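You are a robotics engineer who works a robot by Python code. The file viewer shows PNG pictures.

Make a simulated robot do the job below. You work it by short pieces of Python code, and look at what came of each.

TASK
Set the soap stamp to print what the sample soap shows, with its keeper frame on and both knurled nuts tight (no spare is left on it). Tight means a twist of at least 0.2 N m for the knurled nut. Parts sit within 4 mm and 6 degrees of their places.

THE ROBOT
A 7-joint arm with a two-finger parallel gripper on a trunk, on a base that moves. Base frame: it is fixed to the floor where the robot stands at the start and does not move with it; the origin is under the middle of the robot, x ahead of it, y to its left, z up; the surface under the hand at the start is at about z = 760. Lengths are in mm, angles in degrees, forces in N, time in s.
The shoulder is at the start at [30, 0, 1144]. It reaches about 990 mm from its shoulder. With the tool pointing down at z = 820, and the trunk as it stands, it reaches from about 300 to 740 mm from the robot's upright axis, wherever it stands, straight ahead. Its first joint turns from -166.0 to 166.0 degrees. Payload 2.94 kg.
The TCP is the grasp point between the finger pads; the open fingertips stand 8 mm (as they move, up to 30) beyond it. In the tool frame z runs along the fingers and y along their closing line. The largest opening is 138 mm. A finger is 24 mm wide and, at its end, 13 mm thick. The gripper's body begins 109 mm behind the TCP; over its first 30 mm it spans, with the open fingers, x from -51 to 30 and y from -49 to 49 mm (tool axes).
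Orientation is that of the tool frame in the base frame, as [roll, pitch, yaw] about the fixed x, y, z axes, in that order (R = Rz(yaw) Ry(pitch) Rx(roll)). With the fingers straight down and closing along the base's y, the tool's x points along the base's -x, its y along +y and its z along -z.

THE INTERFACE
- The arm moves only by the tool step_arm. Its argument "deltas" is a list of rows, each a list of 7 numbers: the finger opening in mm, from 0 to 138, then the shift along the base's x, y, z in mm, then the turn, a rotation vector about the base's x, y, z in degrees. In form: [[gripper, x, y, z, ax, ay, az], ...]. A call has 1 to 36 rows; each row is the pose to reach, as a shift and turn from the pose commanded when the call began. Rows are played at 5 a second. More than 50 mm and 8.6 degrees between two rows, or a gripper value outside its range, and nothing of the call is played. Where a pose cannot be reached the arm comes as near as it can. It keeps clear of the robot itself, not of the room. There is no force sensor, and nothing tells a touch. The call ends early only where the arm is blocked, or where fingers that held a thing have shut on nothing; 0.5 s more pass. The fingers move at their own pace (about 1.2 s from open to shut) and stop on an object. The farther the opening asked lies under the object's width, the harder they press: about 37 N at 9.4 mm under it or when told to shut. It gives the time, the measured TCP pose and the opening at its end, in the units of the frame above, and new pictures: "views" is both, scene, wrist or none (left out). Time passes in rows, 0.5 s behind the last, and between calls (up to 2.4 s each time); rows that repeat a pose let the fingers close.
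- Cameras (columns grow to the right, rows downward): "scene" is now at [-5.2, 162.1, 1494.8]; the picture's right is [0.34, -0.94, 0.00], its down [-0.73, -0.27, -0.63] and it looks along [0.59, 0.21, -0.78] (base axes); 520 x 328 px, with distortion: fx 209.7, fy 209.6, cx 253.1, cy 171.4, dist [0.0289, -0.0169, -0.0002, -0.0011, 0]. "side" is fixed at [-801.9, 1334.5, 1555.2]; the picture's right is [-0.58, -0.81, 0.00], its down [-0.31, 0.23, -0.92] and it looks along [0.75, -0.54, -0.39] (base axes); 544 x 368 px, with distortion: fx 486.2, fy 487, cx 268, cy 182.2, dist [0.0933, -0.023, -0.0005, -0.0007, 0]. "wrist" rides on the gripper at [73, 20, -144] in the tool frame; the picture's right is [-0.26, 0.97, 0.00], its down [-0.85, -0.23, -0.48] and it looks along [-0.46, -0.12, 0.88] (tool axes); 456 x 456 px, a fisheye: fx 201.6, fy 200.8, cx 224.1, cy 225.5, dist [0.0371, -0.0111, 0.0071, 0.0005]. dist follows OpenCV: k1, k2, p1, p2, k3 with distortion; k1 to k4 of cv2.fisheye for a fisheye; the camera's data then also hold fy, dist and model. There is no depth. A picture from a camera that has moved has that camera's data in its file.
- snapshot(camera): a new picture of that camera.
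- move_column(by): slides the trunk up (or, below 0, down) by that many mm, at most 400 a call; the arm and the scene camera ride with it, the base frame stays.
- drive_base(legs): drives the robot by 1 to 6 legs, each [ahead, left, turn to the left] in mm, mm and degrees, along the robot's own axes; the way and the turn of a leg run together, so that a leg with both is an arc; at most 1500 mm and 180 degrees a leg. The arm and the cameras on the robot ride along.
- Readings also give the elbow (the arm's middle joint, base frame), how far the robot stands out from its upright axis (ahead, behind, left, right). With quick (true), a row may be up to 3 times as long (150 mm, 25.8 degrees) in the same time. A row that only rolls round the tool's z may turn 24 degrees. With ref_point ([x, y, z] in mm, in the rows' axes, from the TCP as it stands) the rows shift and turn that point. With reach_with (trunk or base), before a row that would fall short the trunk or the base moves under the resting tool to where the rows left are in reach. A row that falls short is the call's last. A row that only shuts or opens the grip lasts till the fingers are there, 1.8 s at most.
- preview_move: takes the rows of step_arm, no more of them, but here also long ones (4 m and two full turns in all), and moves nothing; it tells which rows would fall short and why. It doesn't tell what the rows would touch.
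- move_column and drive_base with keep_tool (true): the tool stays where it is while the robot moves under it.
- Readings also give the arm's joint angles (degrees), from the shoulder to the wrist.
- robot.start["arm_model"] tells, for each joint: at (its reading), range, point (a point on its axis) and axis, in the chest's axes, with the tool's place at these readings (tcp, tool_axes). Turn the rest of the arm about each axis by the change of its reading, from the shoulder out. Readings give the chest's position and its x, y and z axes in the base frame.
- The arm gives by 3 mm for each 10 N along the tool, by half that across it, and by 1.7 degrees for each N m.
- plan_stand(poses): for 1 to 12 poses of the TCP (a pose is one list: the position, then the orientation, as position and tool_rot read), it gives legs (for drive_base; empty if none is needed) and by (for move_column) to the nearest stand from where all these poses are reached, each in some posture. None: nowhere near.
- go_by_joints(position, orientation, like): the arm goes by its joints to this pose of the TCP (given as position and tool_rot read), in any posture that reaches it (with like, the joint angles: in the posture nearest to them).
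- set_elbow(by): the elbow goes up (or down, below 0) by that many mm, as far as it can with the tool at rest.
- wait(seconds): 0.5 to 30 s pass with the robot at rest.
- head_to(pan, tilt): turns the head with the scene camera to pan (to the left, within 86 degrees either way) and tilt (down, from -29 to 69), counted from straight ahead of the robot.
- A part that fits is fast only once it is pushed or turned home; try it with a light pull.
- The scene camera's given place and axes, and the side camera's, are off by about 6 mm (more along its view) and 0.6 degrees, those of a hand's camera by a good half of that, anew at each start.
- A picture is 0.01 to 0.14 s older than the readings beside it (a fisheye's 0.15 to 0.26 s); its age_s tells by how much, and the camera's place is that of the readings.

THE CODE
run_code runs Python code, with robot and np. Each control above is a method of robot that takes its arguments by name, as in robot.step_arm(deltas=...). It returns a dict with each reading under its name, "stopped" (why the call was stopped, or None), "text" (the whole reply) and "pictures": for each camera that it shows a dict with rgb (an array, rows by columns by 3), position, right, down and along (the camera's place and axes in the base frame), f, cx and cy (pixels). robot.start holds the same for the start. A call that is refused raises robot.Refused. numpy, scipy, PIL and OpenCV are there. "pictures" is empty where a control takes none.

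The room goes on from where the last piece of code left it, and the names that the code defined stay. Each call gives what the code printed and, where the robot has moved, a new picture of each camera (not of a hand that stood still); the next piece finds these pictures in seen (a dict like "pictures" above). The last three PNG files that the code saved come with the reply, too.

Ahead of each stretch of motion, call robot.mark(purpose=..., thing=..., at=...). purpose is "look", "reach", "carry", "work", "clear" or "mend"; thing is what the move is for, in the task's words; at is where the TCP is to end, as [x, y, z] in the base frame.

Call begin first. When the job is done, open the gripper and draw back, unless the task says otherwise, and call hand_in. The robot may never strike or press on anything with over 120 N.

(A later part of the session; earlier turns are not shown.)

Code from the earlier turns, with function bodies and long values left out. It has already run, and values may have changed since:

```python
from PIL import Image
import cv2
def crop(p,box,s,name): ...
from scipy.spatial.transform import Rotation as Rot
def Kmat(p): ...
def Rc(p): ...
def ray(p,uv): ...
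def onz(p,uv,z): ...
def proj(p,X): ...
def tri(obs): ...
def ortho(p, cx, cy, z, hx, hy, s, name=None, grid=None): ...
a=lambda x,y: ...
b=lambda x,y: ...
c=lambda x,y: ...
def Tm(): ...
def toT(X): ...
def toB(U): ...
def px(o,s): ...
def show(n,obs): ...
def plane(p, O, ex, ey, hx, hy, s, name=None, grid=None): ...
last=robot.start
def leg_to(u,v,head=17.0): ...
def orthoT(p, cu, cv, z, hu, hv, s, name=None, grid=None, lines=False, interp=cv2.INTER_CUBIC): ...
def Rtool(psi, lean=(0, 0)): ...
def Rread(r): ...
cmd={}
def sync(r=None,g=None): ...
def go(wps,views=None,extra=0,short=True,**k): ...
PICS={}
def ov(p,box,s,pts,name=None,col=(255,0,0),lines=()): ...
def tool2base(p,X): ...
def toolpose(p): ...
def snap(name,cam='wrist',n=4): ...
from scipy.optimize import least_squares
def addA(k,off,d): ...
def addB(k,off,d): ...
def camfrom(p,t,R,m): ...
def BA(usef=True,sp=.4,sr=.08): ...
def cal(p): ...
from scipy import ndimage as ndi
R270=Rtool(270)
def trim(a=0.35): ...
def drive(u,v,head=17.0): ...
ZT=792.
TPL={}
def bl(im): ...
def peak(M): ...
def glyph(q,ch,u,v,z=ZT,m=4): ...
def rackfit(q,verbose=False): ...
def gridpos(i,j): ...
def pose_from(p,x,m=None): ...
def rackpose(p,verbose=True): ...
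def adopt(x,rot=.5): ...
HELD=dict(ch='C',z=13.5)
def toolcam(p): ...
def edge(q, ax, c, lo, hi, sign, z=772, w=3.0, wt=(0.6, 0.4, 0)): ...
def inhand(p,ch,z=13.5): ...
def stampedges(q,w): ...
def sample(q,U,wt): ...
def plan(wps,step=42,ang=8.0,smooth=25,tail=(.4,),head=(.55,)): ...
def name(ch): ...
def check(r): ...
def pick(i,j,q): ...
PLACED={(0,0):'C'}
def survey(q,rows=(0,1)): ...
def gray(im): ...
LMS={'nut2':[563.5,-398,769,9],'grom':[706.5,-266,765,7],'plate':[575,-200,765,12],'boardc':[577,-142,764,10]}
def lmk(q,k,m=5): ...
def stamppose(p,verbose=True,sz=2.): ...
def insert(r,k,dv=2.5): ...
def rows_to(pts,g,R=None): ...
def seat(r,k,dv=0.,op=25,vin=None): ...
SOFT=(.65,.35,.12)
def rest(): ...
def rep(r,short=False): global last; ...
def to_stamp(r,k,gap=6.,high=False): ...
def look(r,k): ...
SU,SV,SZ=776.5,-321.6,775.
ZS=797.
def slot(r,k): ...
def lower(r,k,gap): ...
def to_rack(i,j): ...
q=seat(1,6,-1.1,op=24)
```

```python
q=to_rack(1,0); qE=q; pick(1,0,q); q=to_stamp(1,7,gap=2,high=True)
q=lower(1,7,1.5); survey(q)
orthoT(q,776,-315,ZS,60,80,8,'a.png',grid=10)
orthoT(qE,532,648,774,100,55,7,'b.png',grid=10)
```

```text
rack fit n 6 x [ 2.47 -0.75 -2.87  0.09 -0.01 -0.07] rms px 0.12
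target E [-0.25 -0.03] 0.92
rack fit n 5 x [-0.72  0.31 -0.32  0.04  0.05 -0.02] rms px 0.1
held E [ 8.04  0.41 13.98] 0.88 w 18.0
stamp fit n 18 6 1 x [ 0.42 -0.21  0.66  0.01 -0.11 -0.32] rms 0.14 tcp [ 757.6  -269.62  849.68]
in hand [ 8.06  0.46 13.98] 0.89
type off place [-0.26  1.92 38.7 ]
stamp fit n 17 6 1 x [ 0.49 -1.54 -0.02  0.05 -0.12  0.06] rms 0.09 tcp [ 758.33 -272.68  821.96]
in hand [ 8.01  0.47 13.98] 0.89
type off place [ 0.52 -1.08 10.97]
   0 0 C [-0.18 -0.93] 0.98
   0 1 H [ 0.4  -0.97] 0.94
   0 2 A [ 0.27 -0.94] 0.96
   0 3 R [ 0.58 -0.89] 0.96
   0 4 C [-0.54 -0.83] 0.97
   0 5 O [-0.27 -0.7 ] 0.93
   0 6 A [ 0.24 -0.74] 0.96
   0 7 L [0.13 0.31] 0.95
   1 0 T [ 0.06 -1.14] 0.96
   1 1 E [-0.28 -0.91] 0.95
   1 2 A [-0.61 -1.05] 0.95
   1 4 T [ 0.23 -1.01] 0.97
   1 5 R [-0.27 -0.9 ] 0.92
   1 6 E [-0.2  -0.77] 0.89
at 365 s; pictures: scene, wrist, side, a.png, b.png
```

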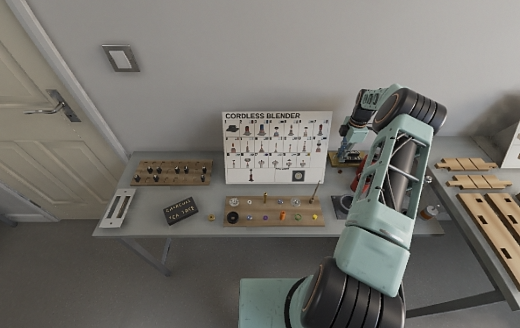

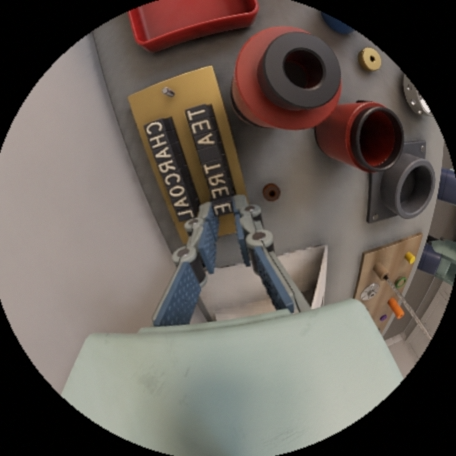

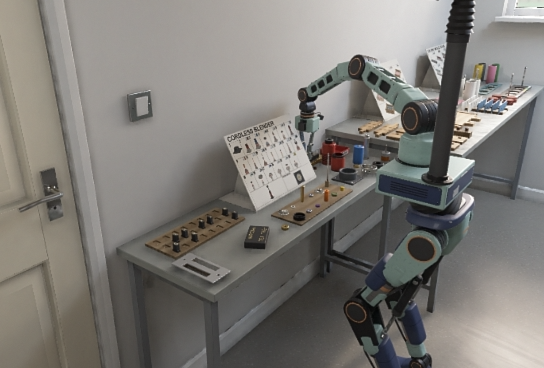

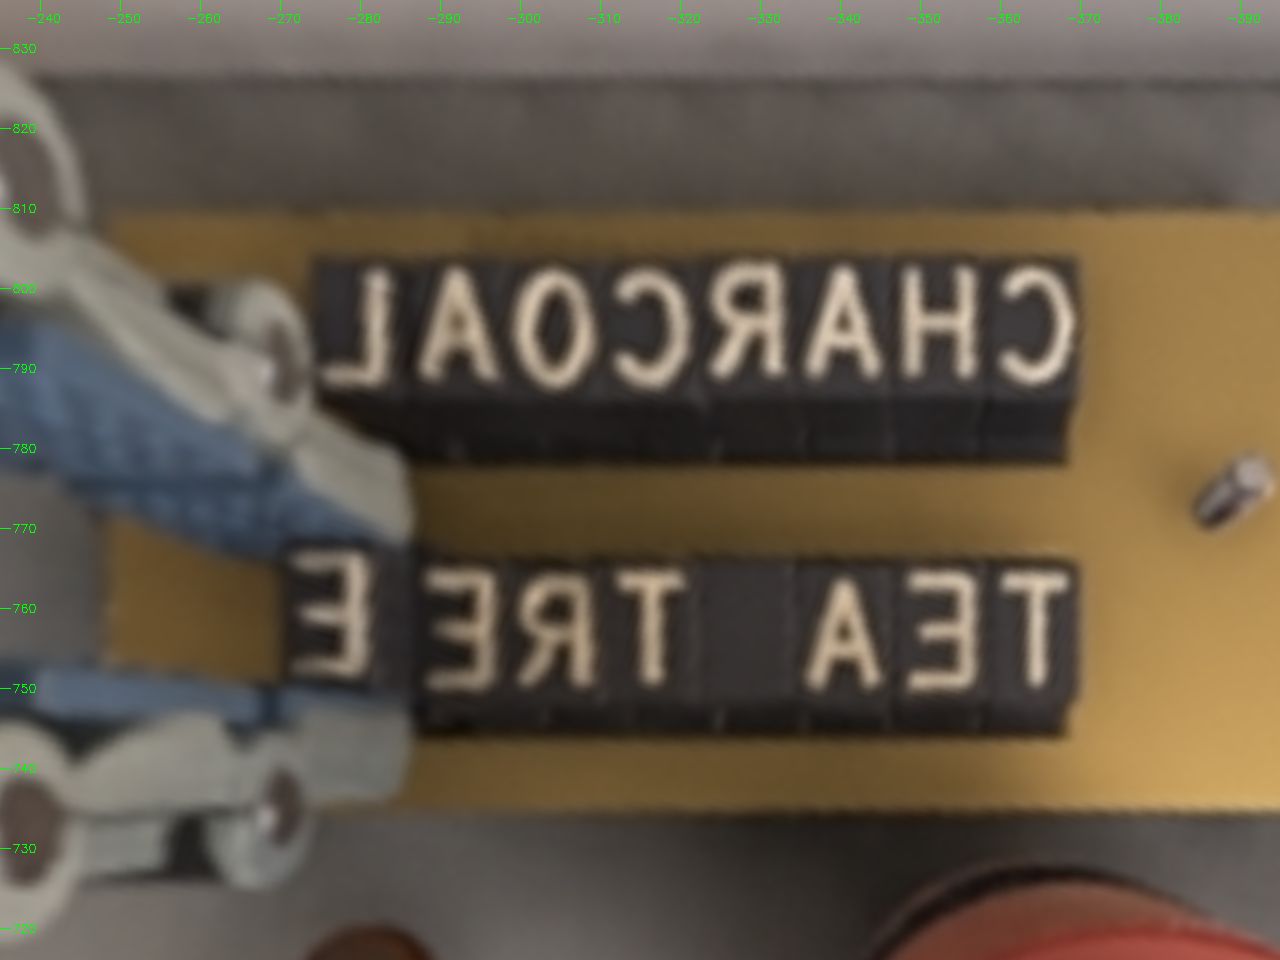

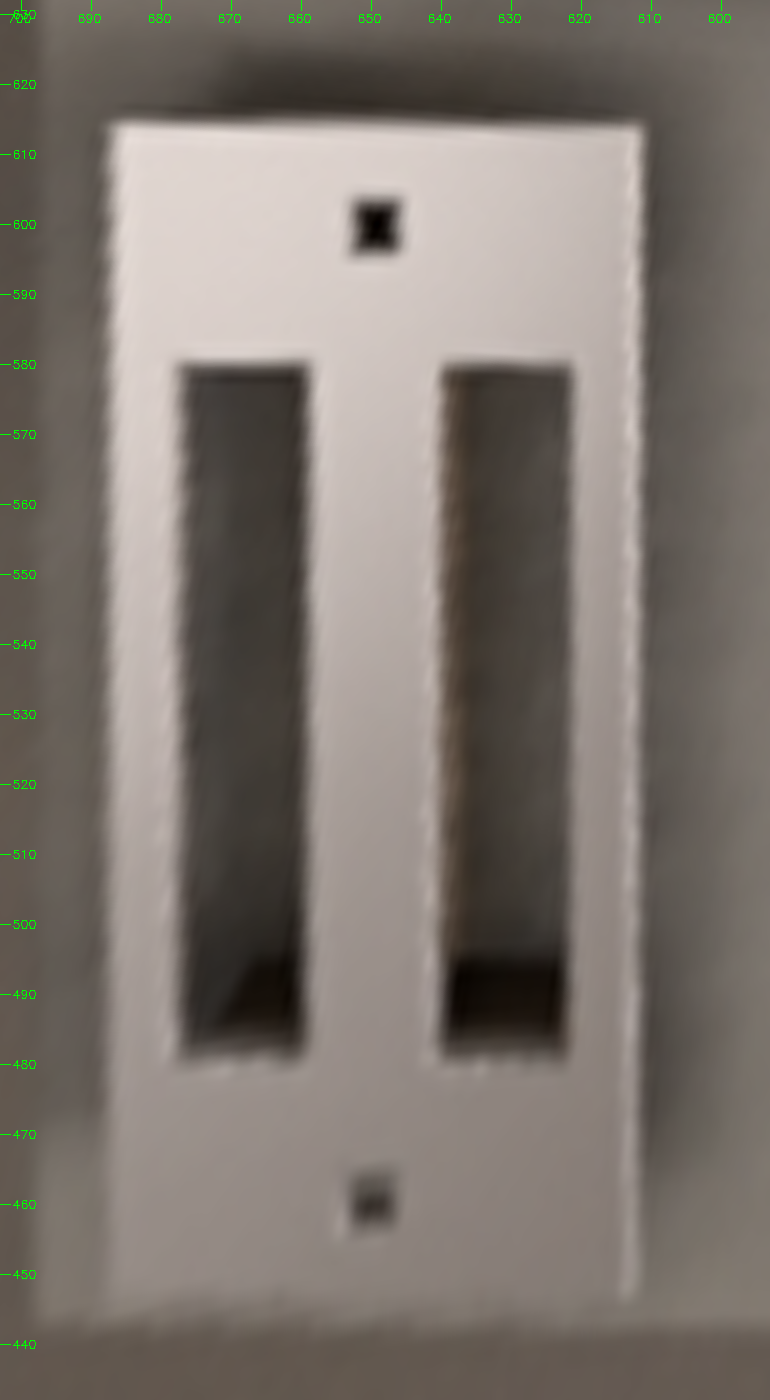

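```python
q=seat(1,7,-.5,vin=-.55,op=24)
orthoT(q,776,-315,ZS,60,80,8,'a.png',grid=10)
# frame height from the views taken at the rack
obs={}
for k in ('hov21','grip21','hov00','grip00','hov10','grip10','hov23','hov24','rk0'):
    qq,_=rackpose(PICS[k],False)
    for n,(u,v) in dict(h1=(599.5,649.5),h2=(460,650)).items():
        im=gray(orthoT(qq,u,v,773,9,9,5)); w_=np.clip(np.median(im)*.8-im,0,None)
        cy,cx=ndi.center_of_mass(w_); X=[u+9-(cy+.5)/5,v+9-(cx+.5)/5,773]
        obs.setdefault(n,[]).append((qq,proj(qq,toB(X))[0]))
for n in obs: show(n,obs[n])
```

```text
went down 9.5 of 11.0
stamp fit n 15 6 0 x [-0.1   1.91  0.05 -0.   -0.   -0.01] rms 0.07 tcp [ 757.74 -270.17  810.72]
   1 0 T [ 0.08 -0.98] 0.96
   1 1 E [-0.2  -0.83] 0.95
   1 2 A [-0.42 -0.94] 0.92
   1 4 T [ 0.39 -0.83] 0.97
   1 5 R [-0.19 -0.77] 0.93
   1 6 E [ 0.02 -0.44] 0.96
   1 7 E [0.04 1.78] 0.9
h1 base [383.67 795.51 774.98] uv [599.49 648.58 774.98] [0.59 0.94 0.69 0.84 0.41 0.55 2.91 4.35 0.6 ]
h2 base [249.02 755.68 772.86] uv [459.08 649.85 772.86] [0.16 0.62 0.07 0.24 0.16 0.21 0.19 0.28 0.29]
at 367 s; pictures: scene, wrist, side, a.png
```

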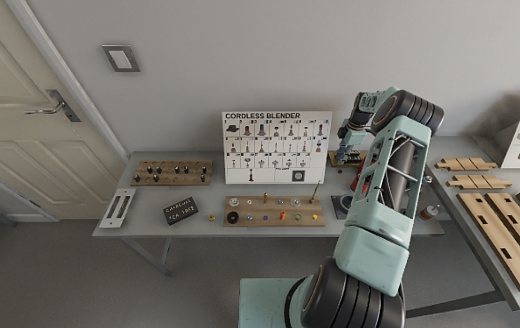

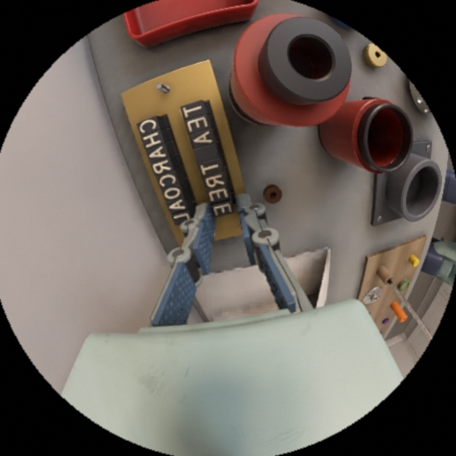

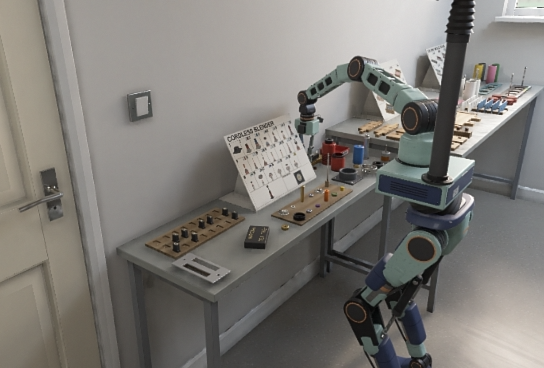

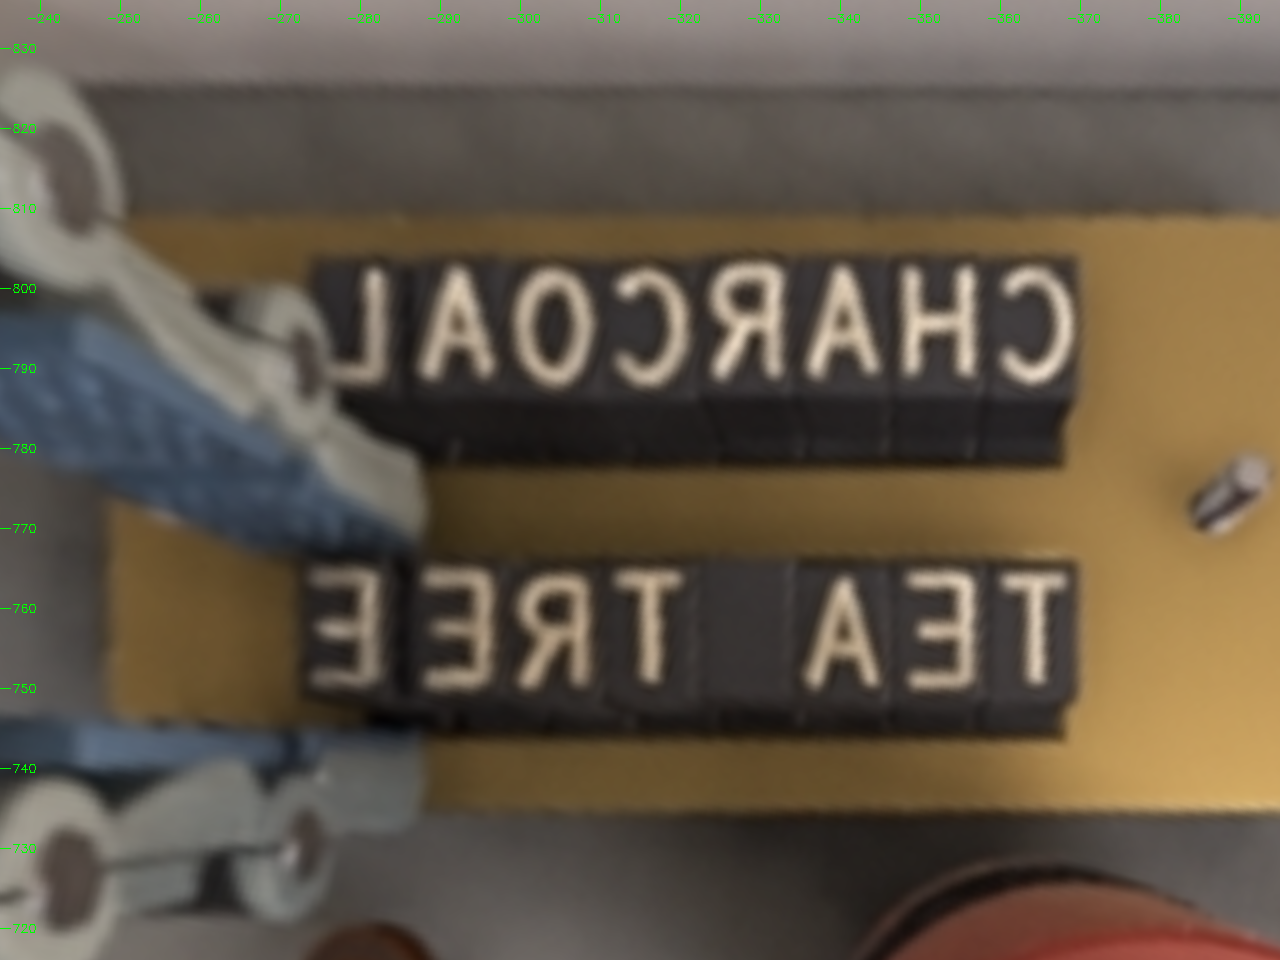

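```python
robot.mark(purpose='mend',thing='type E',at=list(cmd['p']+toB([0,-2.4,0])))
check(go([(None,None,13)]))
p=snap('e_re'); q,x=stamppose(p); print(glyph(q,'E',*slot(1,7),ZS)[0]-slot(1,7)); adopt(x*[1,1,.5,0,0,0])
u,v,z=toT(cmd['p'])
rows_to([[u,v-1.2,z+.3],[u,v-2.4,z+.3],[u,v-2.6,z-.6]],13)
check(go([(None,None,24)]))
p=snap('e_re2'); q,x=stamppose(p); survey(q)
orthoT(q,776,-315,ZS,60,80,8,'a.png',grid=10)
```

```text
stamp fit n 15 6 0 x [ 0.11  1.55  1.16  0.   -0.01 -0.05] rms 0.07 tcp [ 757.95 -270.54  811.83]
[0.23 1.84]
stamp fit n 13 6 0 x [ 0.04  0.51 -0.24 -0.   -0.   -0.08] rms 0.09 tcp [ 757.99 -272.63  810.42]
   0 0 C [-0.09 -0.9 ] 0.98
   0 1 H [ 0.52 -0.94] 0.93
   0 2 A [ 0.39 -0.86] 0.95
   0 3 R [ 0.81 -0.85] 0.94
   0 4 C [-0.33 -0.74] 0.98
   0 5 O [ 0.06 -0.59] 0.94
   0 6 A [ 0.23 -0.72] 0.97
   0 7 L [1.13 0.19] 0.52
   1 0 T [ 0.09 -1.04] 0.95
   1 1 E [-0.17 -0.8 ] 0.95
   1 2 A [-0.39 -0.86] 0.93
   1 4 T [ 0.42 -0.79] 0.97
   1 5 R [-0.09 -0.82] 0.92
   1 6 E [ 0.07 -0.48] 0.93
   1 7 E [ 0.15 -0.26] 0.93
at 369 s; pictures: scene, wrist, side, a.png
```

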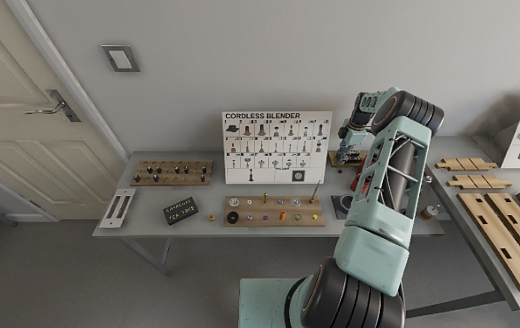

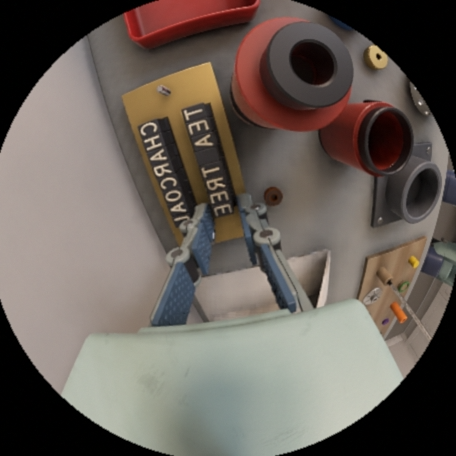

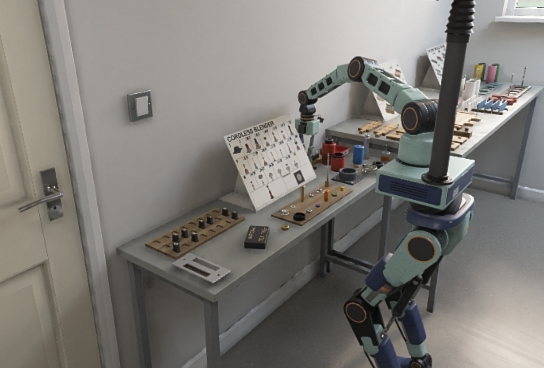

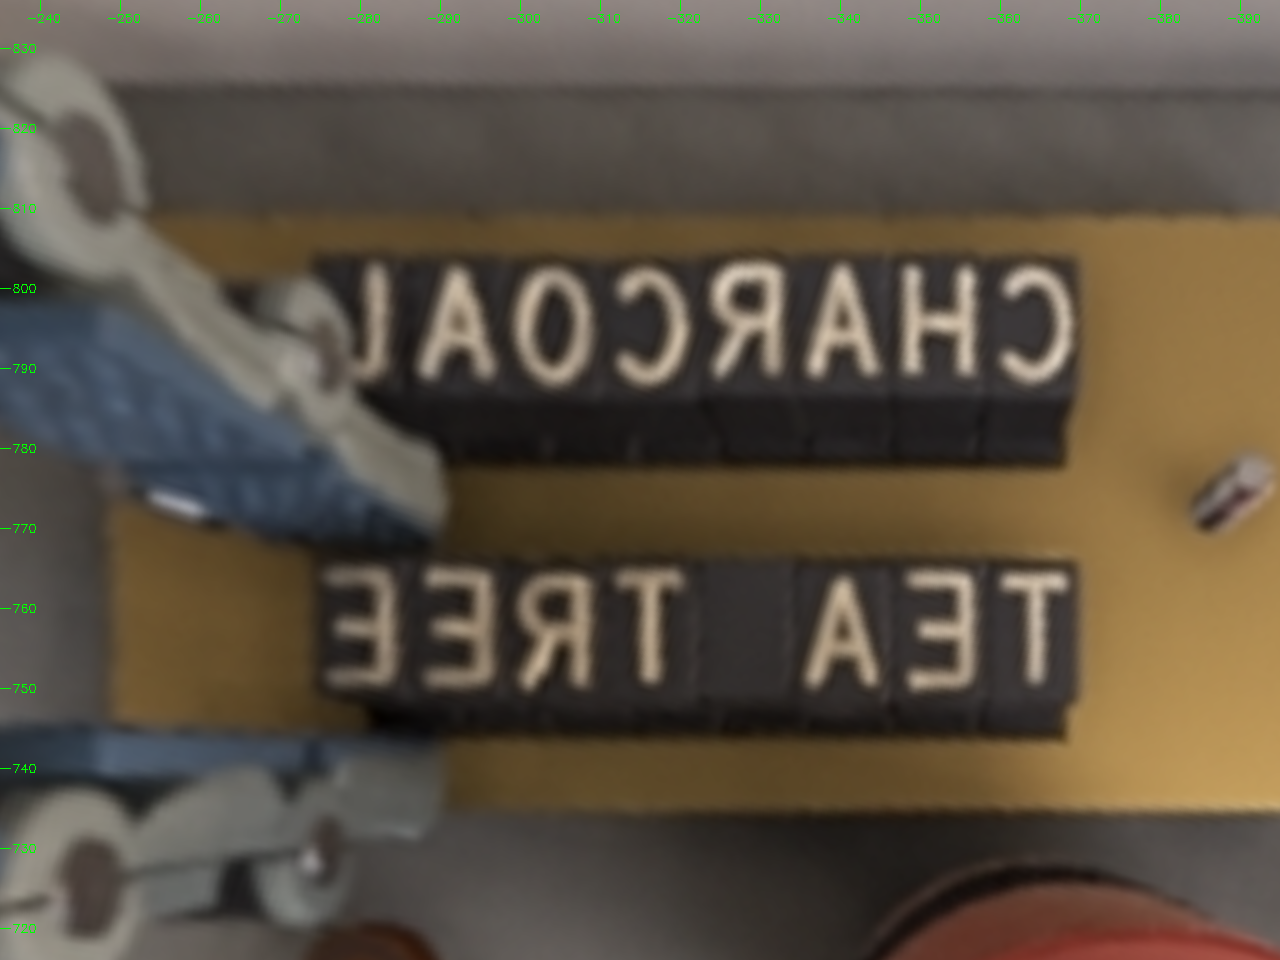

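```python
R180=Rtool(179.7)
robot.mark(purpose='reach',thing='keeper frame',at=list(toB([533.5,649.5,795])))
cu,cv,cz=toT(cmd['p'])
check(go([([cu,cv,870],None,None),([735,-250,930],None,None),([640,-150,960],R270,None),([560,60,965],Rtool(240),92)],head=(.4,.7))); trim()
check(drive(118,260))
check(go([([540,560,900],Rtool(190),92),([533.5,649.5,860],R180,None),([533.5,649.5,818],R180,None)],tail=SOFT,short=False)); rest(); trim()
p=snap('fr0',n=6); q=pose_from(p,np.zeros(6)); print(last['width'])
orthoT(q,532,648,774,100,70,7,'a.png',grid=10)
plane(toolcam(p),[12,0,0],[0,1,0],[0,0,1],80,60,6,'b.png',grid=10)
q,x=rackpose(p)
```

```text
t 378.0 stopped None tcp uvz [528.69 652.22 817.9 ] rot [-179.8, 0.0, -162.9] w 91.9 robot uv [123.39 256.85] 16.7 chest z 1144.9
  joints [-44.5, 51.2, 2.9, 90.5, -3.9, 38.5, 49.0] elbow [ 369.46  471.38 1344.9 ]
91.9
rack fit n 1 x [-0.14  2.3  -1.73  0.05  0.05  0.05] rms px 0.02
at 378 s; pictures: scene, wrist, side, a.png, b.png
```

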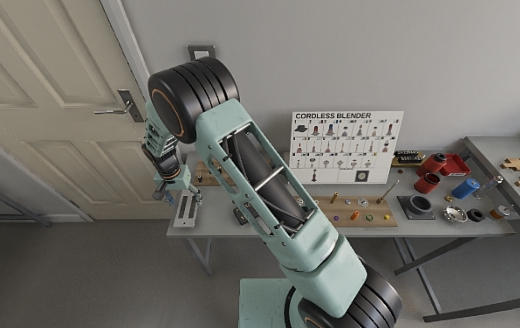

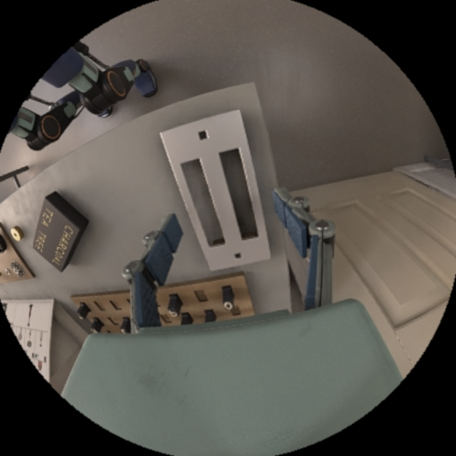

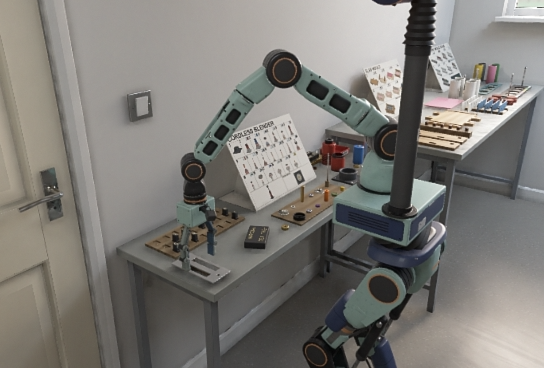

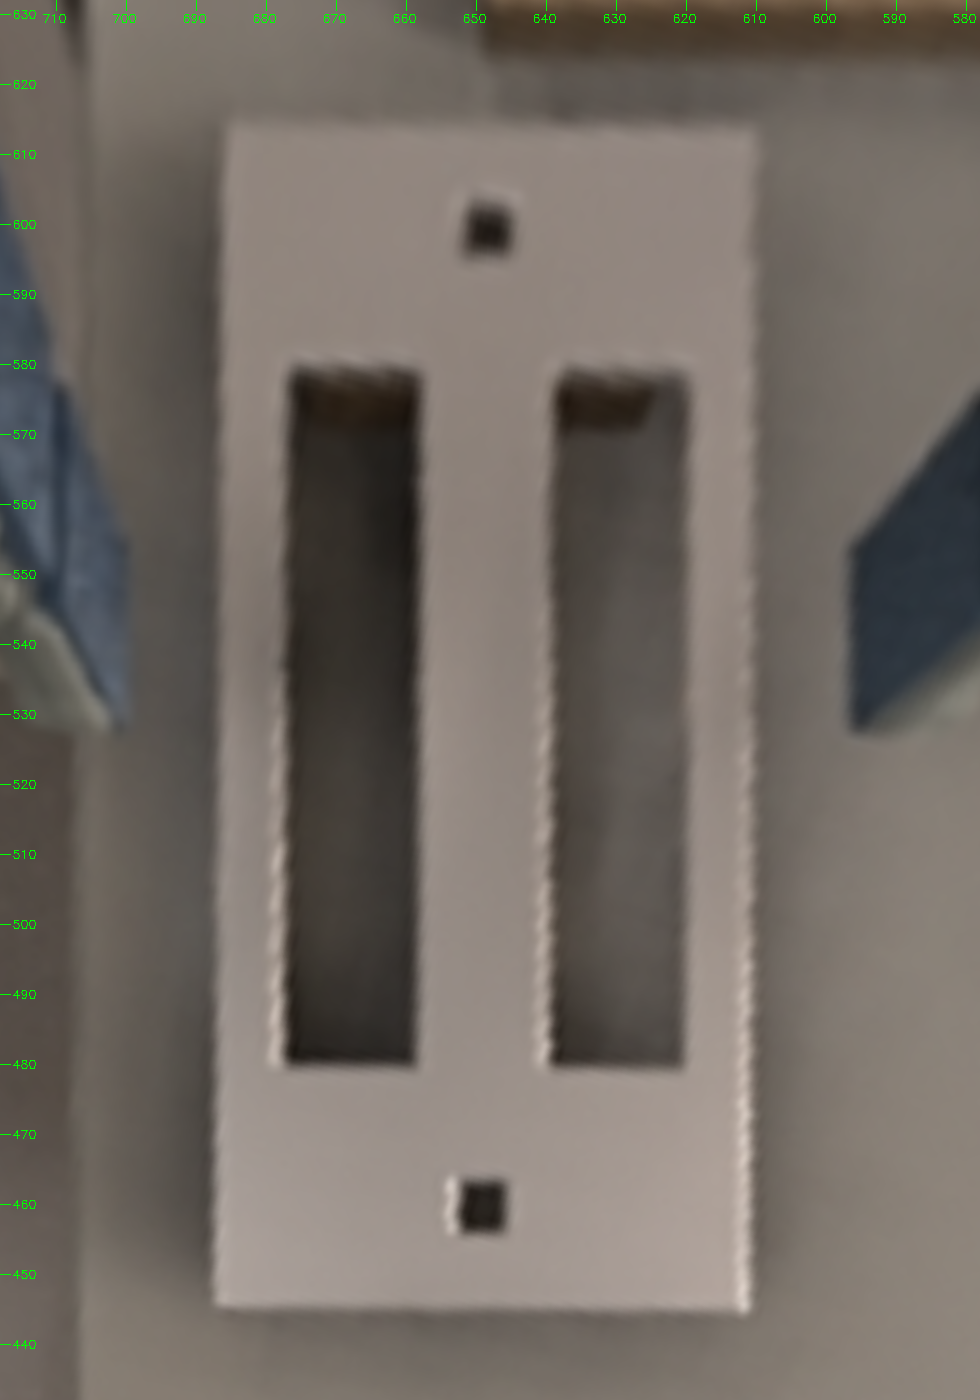

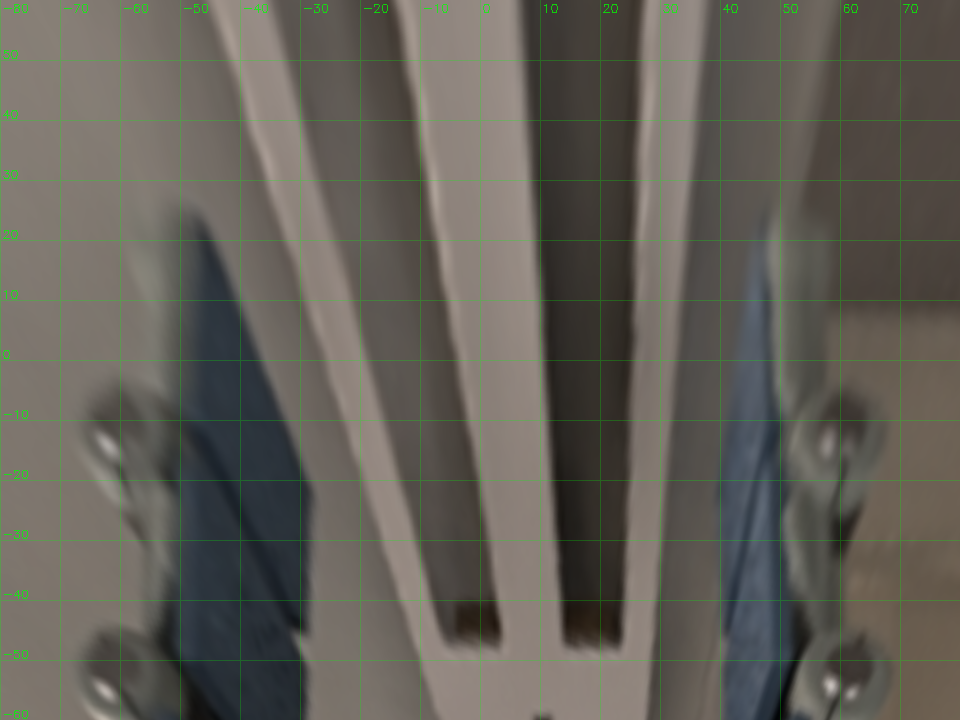

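```python
def objcam(p,y):
    # object pose in the tool: y=[x,y,z, rx,ry,rz]; object axes as the bench's when the tool is at azimuth 270
    R0=np.array([[0,-1,0],[-1,0,0],[0,0,-1.]]); Ro=Rot.from_rotvec(np.radians(y[3:6])).as_matrix()@R0
    tc=toolcam(p); M=Tm().T@Ro.T@Rc(tc); q=dict(tc)
    q.update(position=toB(Ro.T@(tc['position']-y[:3])),right=M[:,0],down=M[:,1],along=M[:,2],Ro=Ro); return q
FE=[]
for c_,sg in((28.8,1),(9.2,-1),(-9.2,1),(-28.8,-1)):
    for v0 in np.arange(-46,40,11.5): FE.append((0,c_,v0,v0+11,sg))
for c_,sg in((-49.8,-1),(49.8,1)):
    for u0 in(-26,-19,12,19): FE.append((1,c_,u0,u0+7,sg))
for c_,sg in((38,-1),(-38,1)):
    for v0 in (-80,-65,-50,-35,50,65): FE.append((0,c_,v0,v0+14,sg))
for u0 in(-34,-17,0,17): FE.append((1,-84.5,u0,u0+17,1))
def framefit(p,y0,sd=(3,3,2,.3,.3,1),FE=FE,verbose=True,ws=(3,1.5,1.2)):
    y0=np.array(y0,float);y=y0.copy()
    for w_ in ws:
        q=objcam(p,y);E=[]
        for ax,c_,lo,hi,sg in FE:
            e,g=edge(q,ax,c_,lo,hi,sg,0,w_,wt=(.2,.3,.5))
            if g>5:
                X=np.zeros(3);X[ax]=e;X[1-ax]=(lo+hi)/2;E.append((ax,c_,proj(q,toB(X))[0]))
        ax=np.array([e[0] for e in E]);c_=np.array([e[1] for e in E]);uv=np.array([e[2] for e in E])
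        f=lambda y:np.r_[(toT(onz(objcam(p,y),uv,0))[np.arange(len(E)),ax]-c_)/.25,(y-y0)/sd]
        y=least_squares(f,y,loss='soft_l1').x
    r=f(y)[:len(E)]*.25
    if verbose: print('frame in tool',y,'n',len(E),{(int(a_),float(b_)):round(float(r[(ax==a_)&(c_==b_)].mean()),2) for a_,b_ in sorted(set(zip(ax,c_)))})
    return y
y=framefit(p,[2.4,-1.5,44,0,0,0])
c0=toT(cmd['p']+cmd['R'].apply(y[:3])); print(c0)
Rg=cmd['R']*Rot.from_euler('z',y[5],degrees=True)
check(go([([c0[0]+4,c0[1],c0[2]+20.3],Rg,88)],step=14,head=(.8,),tail=(.6,.15)))
check(go([(None,None,68)])); print(last['width'])
p=snap('fr1',n=6); yF=framefit(p,[4,0,20.3,0,0,0])
orthoT(objcam(p,yF),0,0,0,60,100,7,'a.png',grid=10)
```

```text
frame in tool [ 2.36 -1.79 43.84 -0.08  0.29  0.2 ] n 56 {(0, -38.0): -0.15, (0, -28.8): 0.22, (0, -9.2): -0.27, (0, 9.2): 0.13, (0, 28.8): 0.0, (0, 38.0): 0.03, (1, -84.5): 0.1, (1, -49.8): -0.09, (1, 49.8): -0.03}
[529.44 648.61 774.23]
75.7
frame in tool [ 4.6   0.11 20.17 -0.15  0.17 -0.32] n 56 {(0, -38.0): -0.17, (0, -28.8): 0.26, (0, -9.2): -0.21, (0, 9.2): 0.09, (0, 28.8): -0.07, (0, 38.0): 0.08, (1, -84.5): 0.1, (1, -49.8): -0.14, (1, 49.8): 0.01}
at 381 s; pictures: scene, wrist, side, a.png
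```

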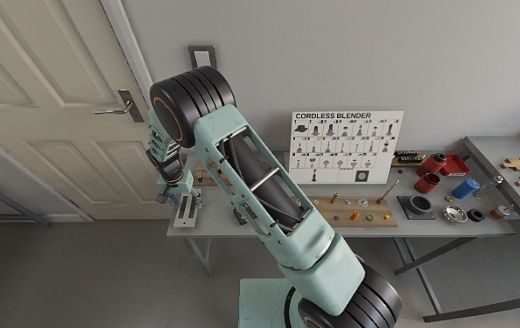

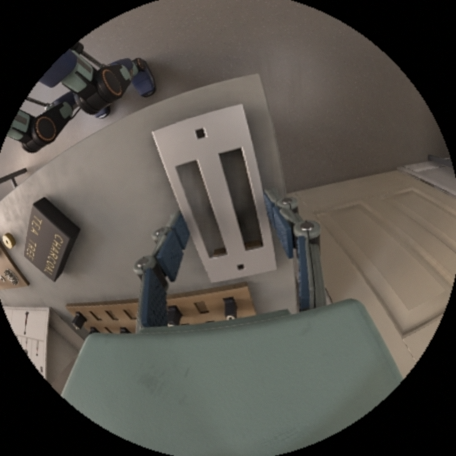

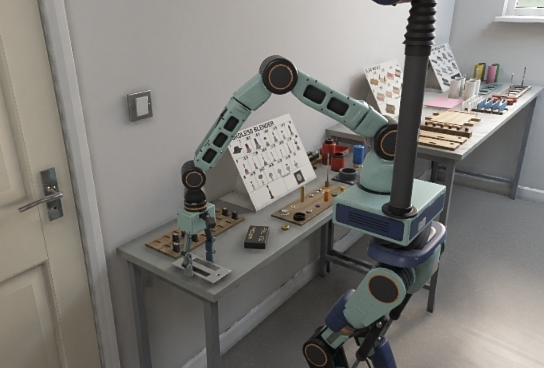

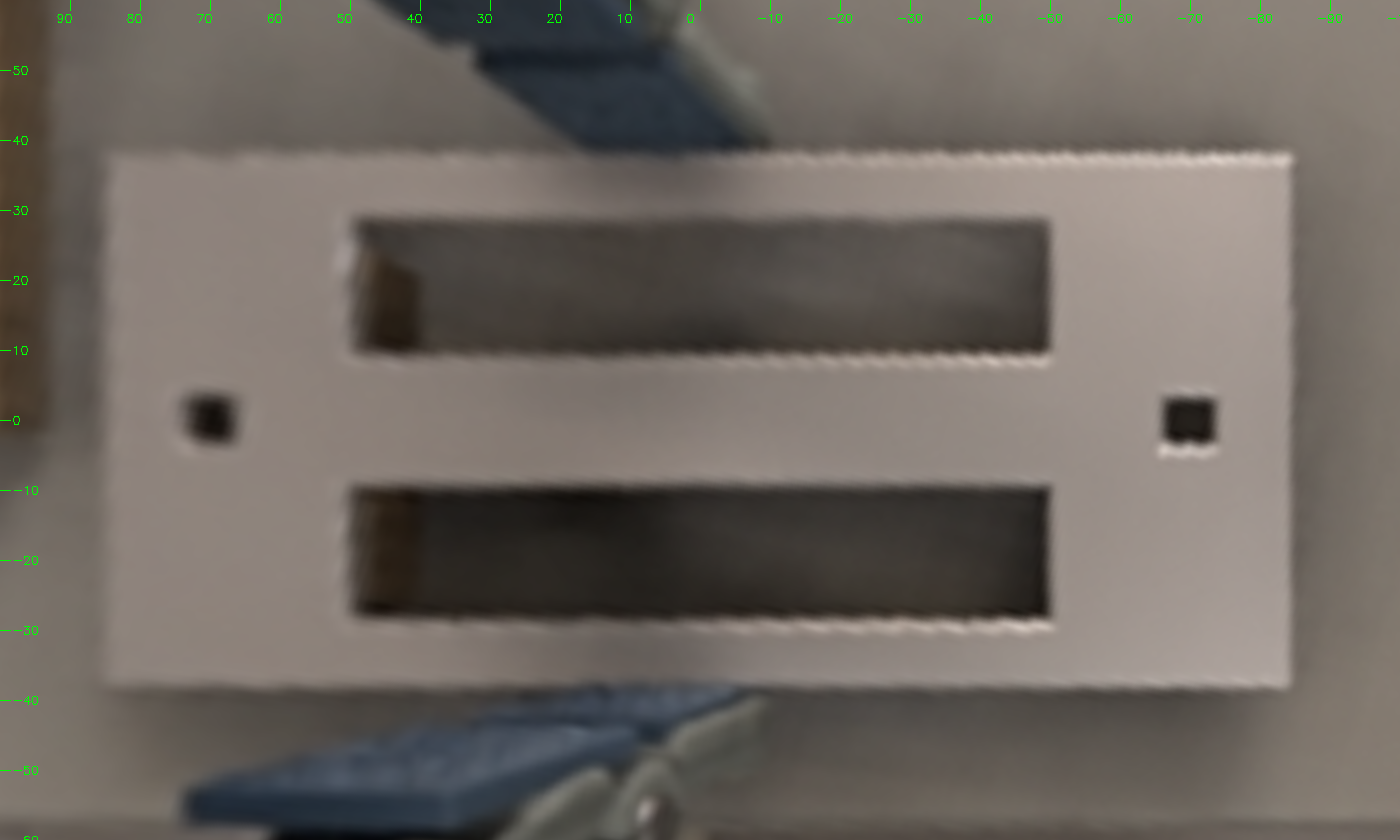

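```python
acc={}
for k in ('sh07','se07','sh14','se14','sh15','sh16','se16','sh17','se17','e_re','e_re2'):
    qq,_=stamppose(PICS[k],False)
    for (r,kk),ch in PLACED.items():
        if ch not in TPL or (r==1 and k not in('sh17','se17','e_re','e_re2')) or ((r,kk)==(1,7) and k!='e_re2') or ((r,kk)==(0,7) and k=='sh07'): continue
        g,sc=glyph(qq,ch,*slot(r,kk),ZS,m=3)
        if sc>.88: acc.setdefault((r,kk),[]).append(g)
GP={k:np.mean(v,0) for k,v in acc.items()}
print({k:(GP[k]-slot(*k)).round(2).tolist() for k in sorted(GP)})
def glyphpose(p,verbose=True,edges=False,thr=.8,lms=('nut2',),x0=None):
    x=np.zeros(6) if x0 is None else np.array(x0,float)
    for m_ in (5,2.5):
        q=pose_from(p,x);G=[]
        for k,g0 in GP.items():
            g,sc=glyph(q,PLACED[k],*g0,ZS,m=m_)
            if sc>thr: G.append((np.r_[g0,ZS],proj(q,toB([*g,ZS]))[0],.15))
        ng=len(G)
        for n in lms:
            X,sc=lmk(q,n,7)
            if sc>.9: G.append((np.array(LMS[n][:3],float),proj(q,toB(X))[0],.3))
        def f(x):
            q=pose_from(p,x)
            return np.r_[np.ravel([(toT(onz(q,u_,X[2]))[0]-X)[:2]/s_ for X,u_,s_ in G]),x[:2]/3,x[2]/2,x[3:5]/.15,x[5]/.5]
        x=least_squares(f,x,loss='soft_l1').x
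    q=pose_from(p,x)
    if verbose: print('glyph fit n',ng,len(G)-ng,'x',x,'rms',round(float(np.sqrt(np.mean(f(x)[:2*ng]**2))*.15),2),'tcp',toT(q['t']))
    return q,x
glyphpose(PICS['sh17'])
robot.mark(purpose='carry',thing='keeper frame',at=list(toB([SU,SV+4.6,803])))
u,v,z=toT(cmd['p'])
check(go([([u,v,850],None,None),([570,520,930],Rtool(222),None),([625,330,965],R270,None)],head=(.25,.6))); trim()
p=snap('fr2'); framefit(p,yF,sd=(1,1,1,.3,2,.5))
check(drive(120,-120)); trim(.5)
check(go([([630,-295,965],R270,None),([SU-2,SV+4.6,925],R270,None),([SU-1,SV+4.6,829],R270,None)],tail=SOFT)); rest(); trim()
p=snap('fr3',n=6); print(last['width']); y=framefit(p,yF,sd=(1,1,1,.3,2,.5)); q,x=glyphpose(p,thr=.7)
orthoT(q,776,-321,ZS,60,100,8,'a.png',grid=10)
```

```text
{(0, 0): [-0.14, -0.94], (0, 1): [0.45, -1.02], (0, 2): [0.29, -0.99], (0, 3): [0.61, -0.97], (0, 4): [-0.51, -0.87], (0, 5): [-0.16, -0.76], (0, 6): [0.19, -0.8], (0, 7): [0.1, 0.35], (1, 0): [0.05, -1.04], (1, 1): [-0.23, -0.84], (1, 2): [-0.48, -0.95], (1, 4): [0.31, -0.87], (1, 5): [-0.18, -0.83], (1, 6): [-0.06, -0.54], (1, 7): [0.15, -0.26]}
glyph fit n 14 1 x [ 0.6  -1.48 -0.16  0.02 -0.08  0.04] rms 0.07 tcp [ 758.44 -272.62  821.82]
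frame in tool [ 5.1   0.68 19.45 -0.22  1.19 -0.01] n 53 {(0, -38.0): 0.53, (0, -28.8): -0.45, (0, -9.2): 0.58, (0, 9.2): -0.05, (0, 28.8): -0.07, (0, 38.0): 0.02, (1, -84.5): -0.07, (1, -49.8): 0.07, (1, 49.8): -0.0}
75.7
frame in tool [ 4.87  0.3  20.81 -0.12  0.71 -0.18] n 56 {(0, -38.0): 0.0, (0, -28.8): 0.12, (0, -9.2): -0.19, (0, 9.2): 0.12, (0, 28.8): -0.21, (0, 38.0): 0.13, (1, -84.5): -0.25, (1, -49.8): 0.31, (1, 49.8): -0.02}
glyph fit n 8 1 x [ 0.92 -0.01 -1.11  0.12  0.15 -0.24] rms 0.41 tcp [ 776.88 -317.18  827.22]
at 392 s; pictures: scene, wrist, side, a.png
```

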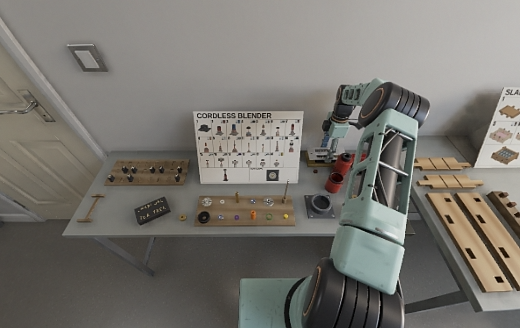

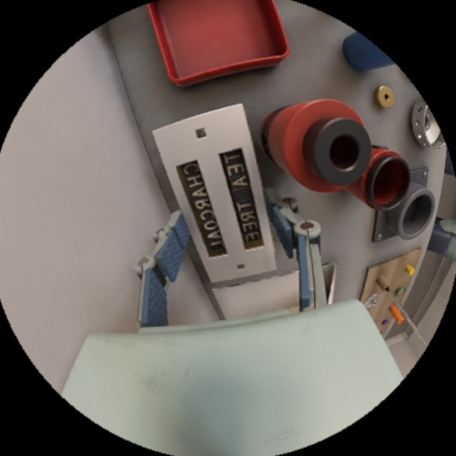

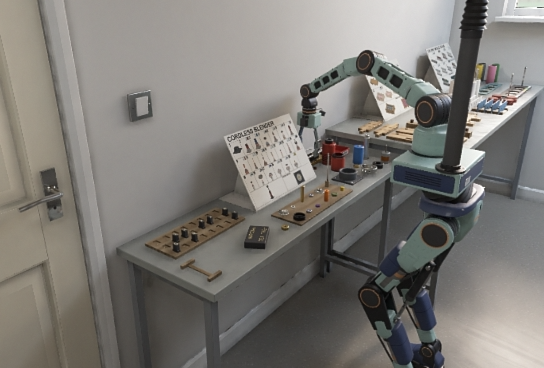

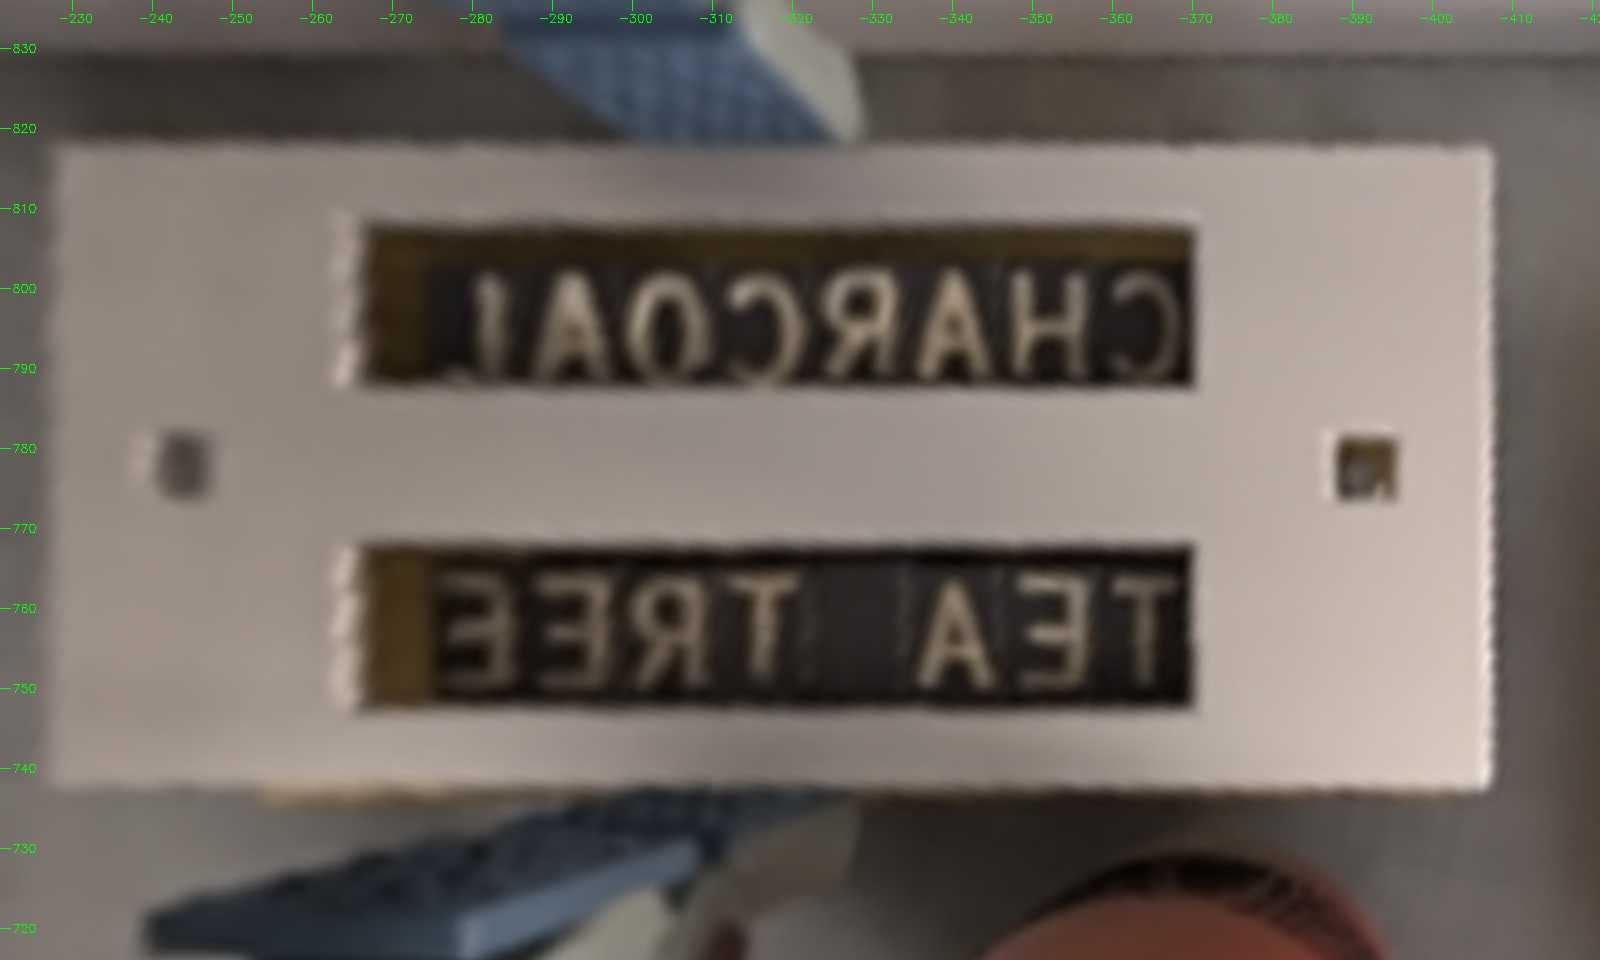

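```python
yF=np.array([4.65,.2,20.3,-.13,.25,-.22])
def inwin(p,q,U,marg=1.6):
    X=toT(onz(objcam(p,yF),proj(q,toB(U.reshape(-1,3))),0))
    return ((np.abs(np.abs(X[:,0])-19)<9.8-marg)&(np.abs(X[:,1])<49.8-marg)&(X[:,1]<46)).reshape(U.shape[:-1])
def glyphm(p,q,ch,u,v,m):
    us=u+9-(np.arange(108)+.5)/6;vs=v+6.5-(np.arange(78)+.5)/6;U,V=np.meshgrid(us,vs,indexing='ij')
    M=inwin(p,q,np.stack([U,V,np.full(U.shape,ZS)],-1)).astype(np.float32)
    if M.mean()<.5: return np.array([u,v]),0
    S_=cv2.matchTemplate(gray(orthoT(q,u,v,ZS,9+m,6.5+m,6)),gray(TPL[ch]),cv2.TM_CCOEFF_NORMED,mask=M)
    x,y,sc=peak(np.nan_to_num(S_)); return np.array([u+m-y/6,v+m-x/6]),sc
def framepose(p,x0=None):
    x=glyphpose(p,False,thr=.7)[1] if x0 is None else x0
    for it in range(3):
        q=pose_from(p,x);G=[]
        for k,g0 in GP.items():
            g,sc=glyphm(p,q,PLACED[k],*g0,1.5)
            if sc>.78: G.append((np.r_[g0,ZS],proj(q,toB([*g,ZS]))[0],.15))
        ng=len(G); X,sc=lmk(q,'nut2',7)
        if sc>.9: G.append((np.array(LMS['nut2'][:3],float),proj(q,toB(X))[0],.3))
        def f(x):
            q=pose_from(p,x)
            return np.r_[np.ravel([(toT(onz(q,u_,X[2]))[0]-X)[:2]/s_ for X,u_,s_ in G]),x[:2]/3,x[2]/2,x[3:5]/.15,x[5]/.5]
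        x=least_squares(f,x,loss='soft_l1').x
    q=pose_from(p,x); Ro=objcam(p,yF)['Ro']
    H=[toT(q['t']+q['R'].apply(yF[:3]+Ro@[0,s_,0]))-[SU,SV+s_,0] for s_ in (70,0,-70)]
    print('n',ng,'x',x,'rms',round(float(np.sqrt(np.mean(f(x)[:2*ng]**2))*.15),2),'| left hole, middle, right hole off',*H)
    return q,x
q,x=framepose(PICS['fr3'])
a_=orthoT(objcam(PICS['fr1'],yF),0,0,0,45,92,7,grid=10,lines=True);b_=orthoT(objcam(PICS['fr3'],yF),0,0,0,45,92,7,grid=10,lines=True)
Image.fromarray(np.vstack([a_,b_])).save('a.png')
# stud tops
ims=[]
for k in ('pl0e','se02','se04','se07','se12','se14','sh17'):
    qq,_=stamppose(PICS[k],False); ims.append(np.vstack([orthoT(qq,SU,SV+s_,797,10,10,11,grid=5,lines=True) for s_ in(-70,70)]))
Image.fromarray(np.hstack(ims)).save('b.png')
```

```text
n 15 x [ 1.07 -0.53  0.11  0.23 -0.02 -0.34] rms 0.18 | left hole, middle, right hole off [  0.55  -0.67 808.1 ] [  0.32  -0.67 808.12] [  0.09  -0.67 808.15]
at 392 s; pictures: a.png, b.png
```

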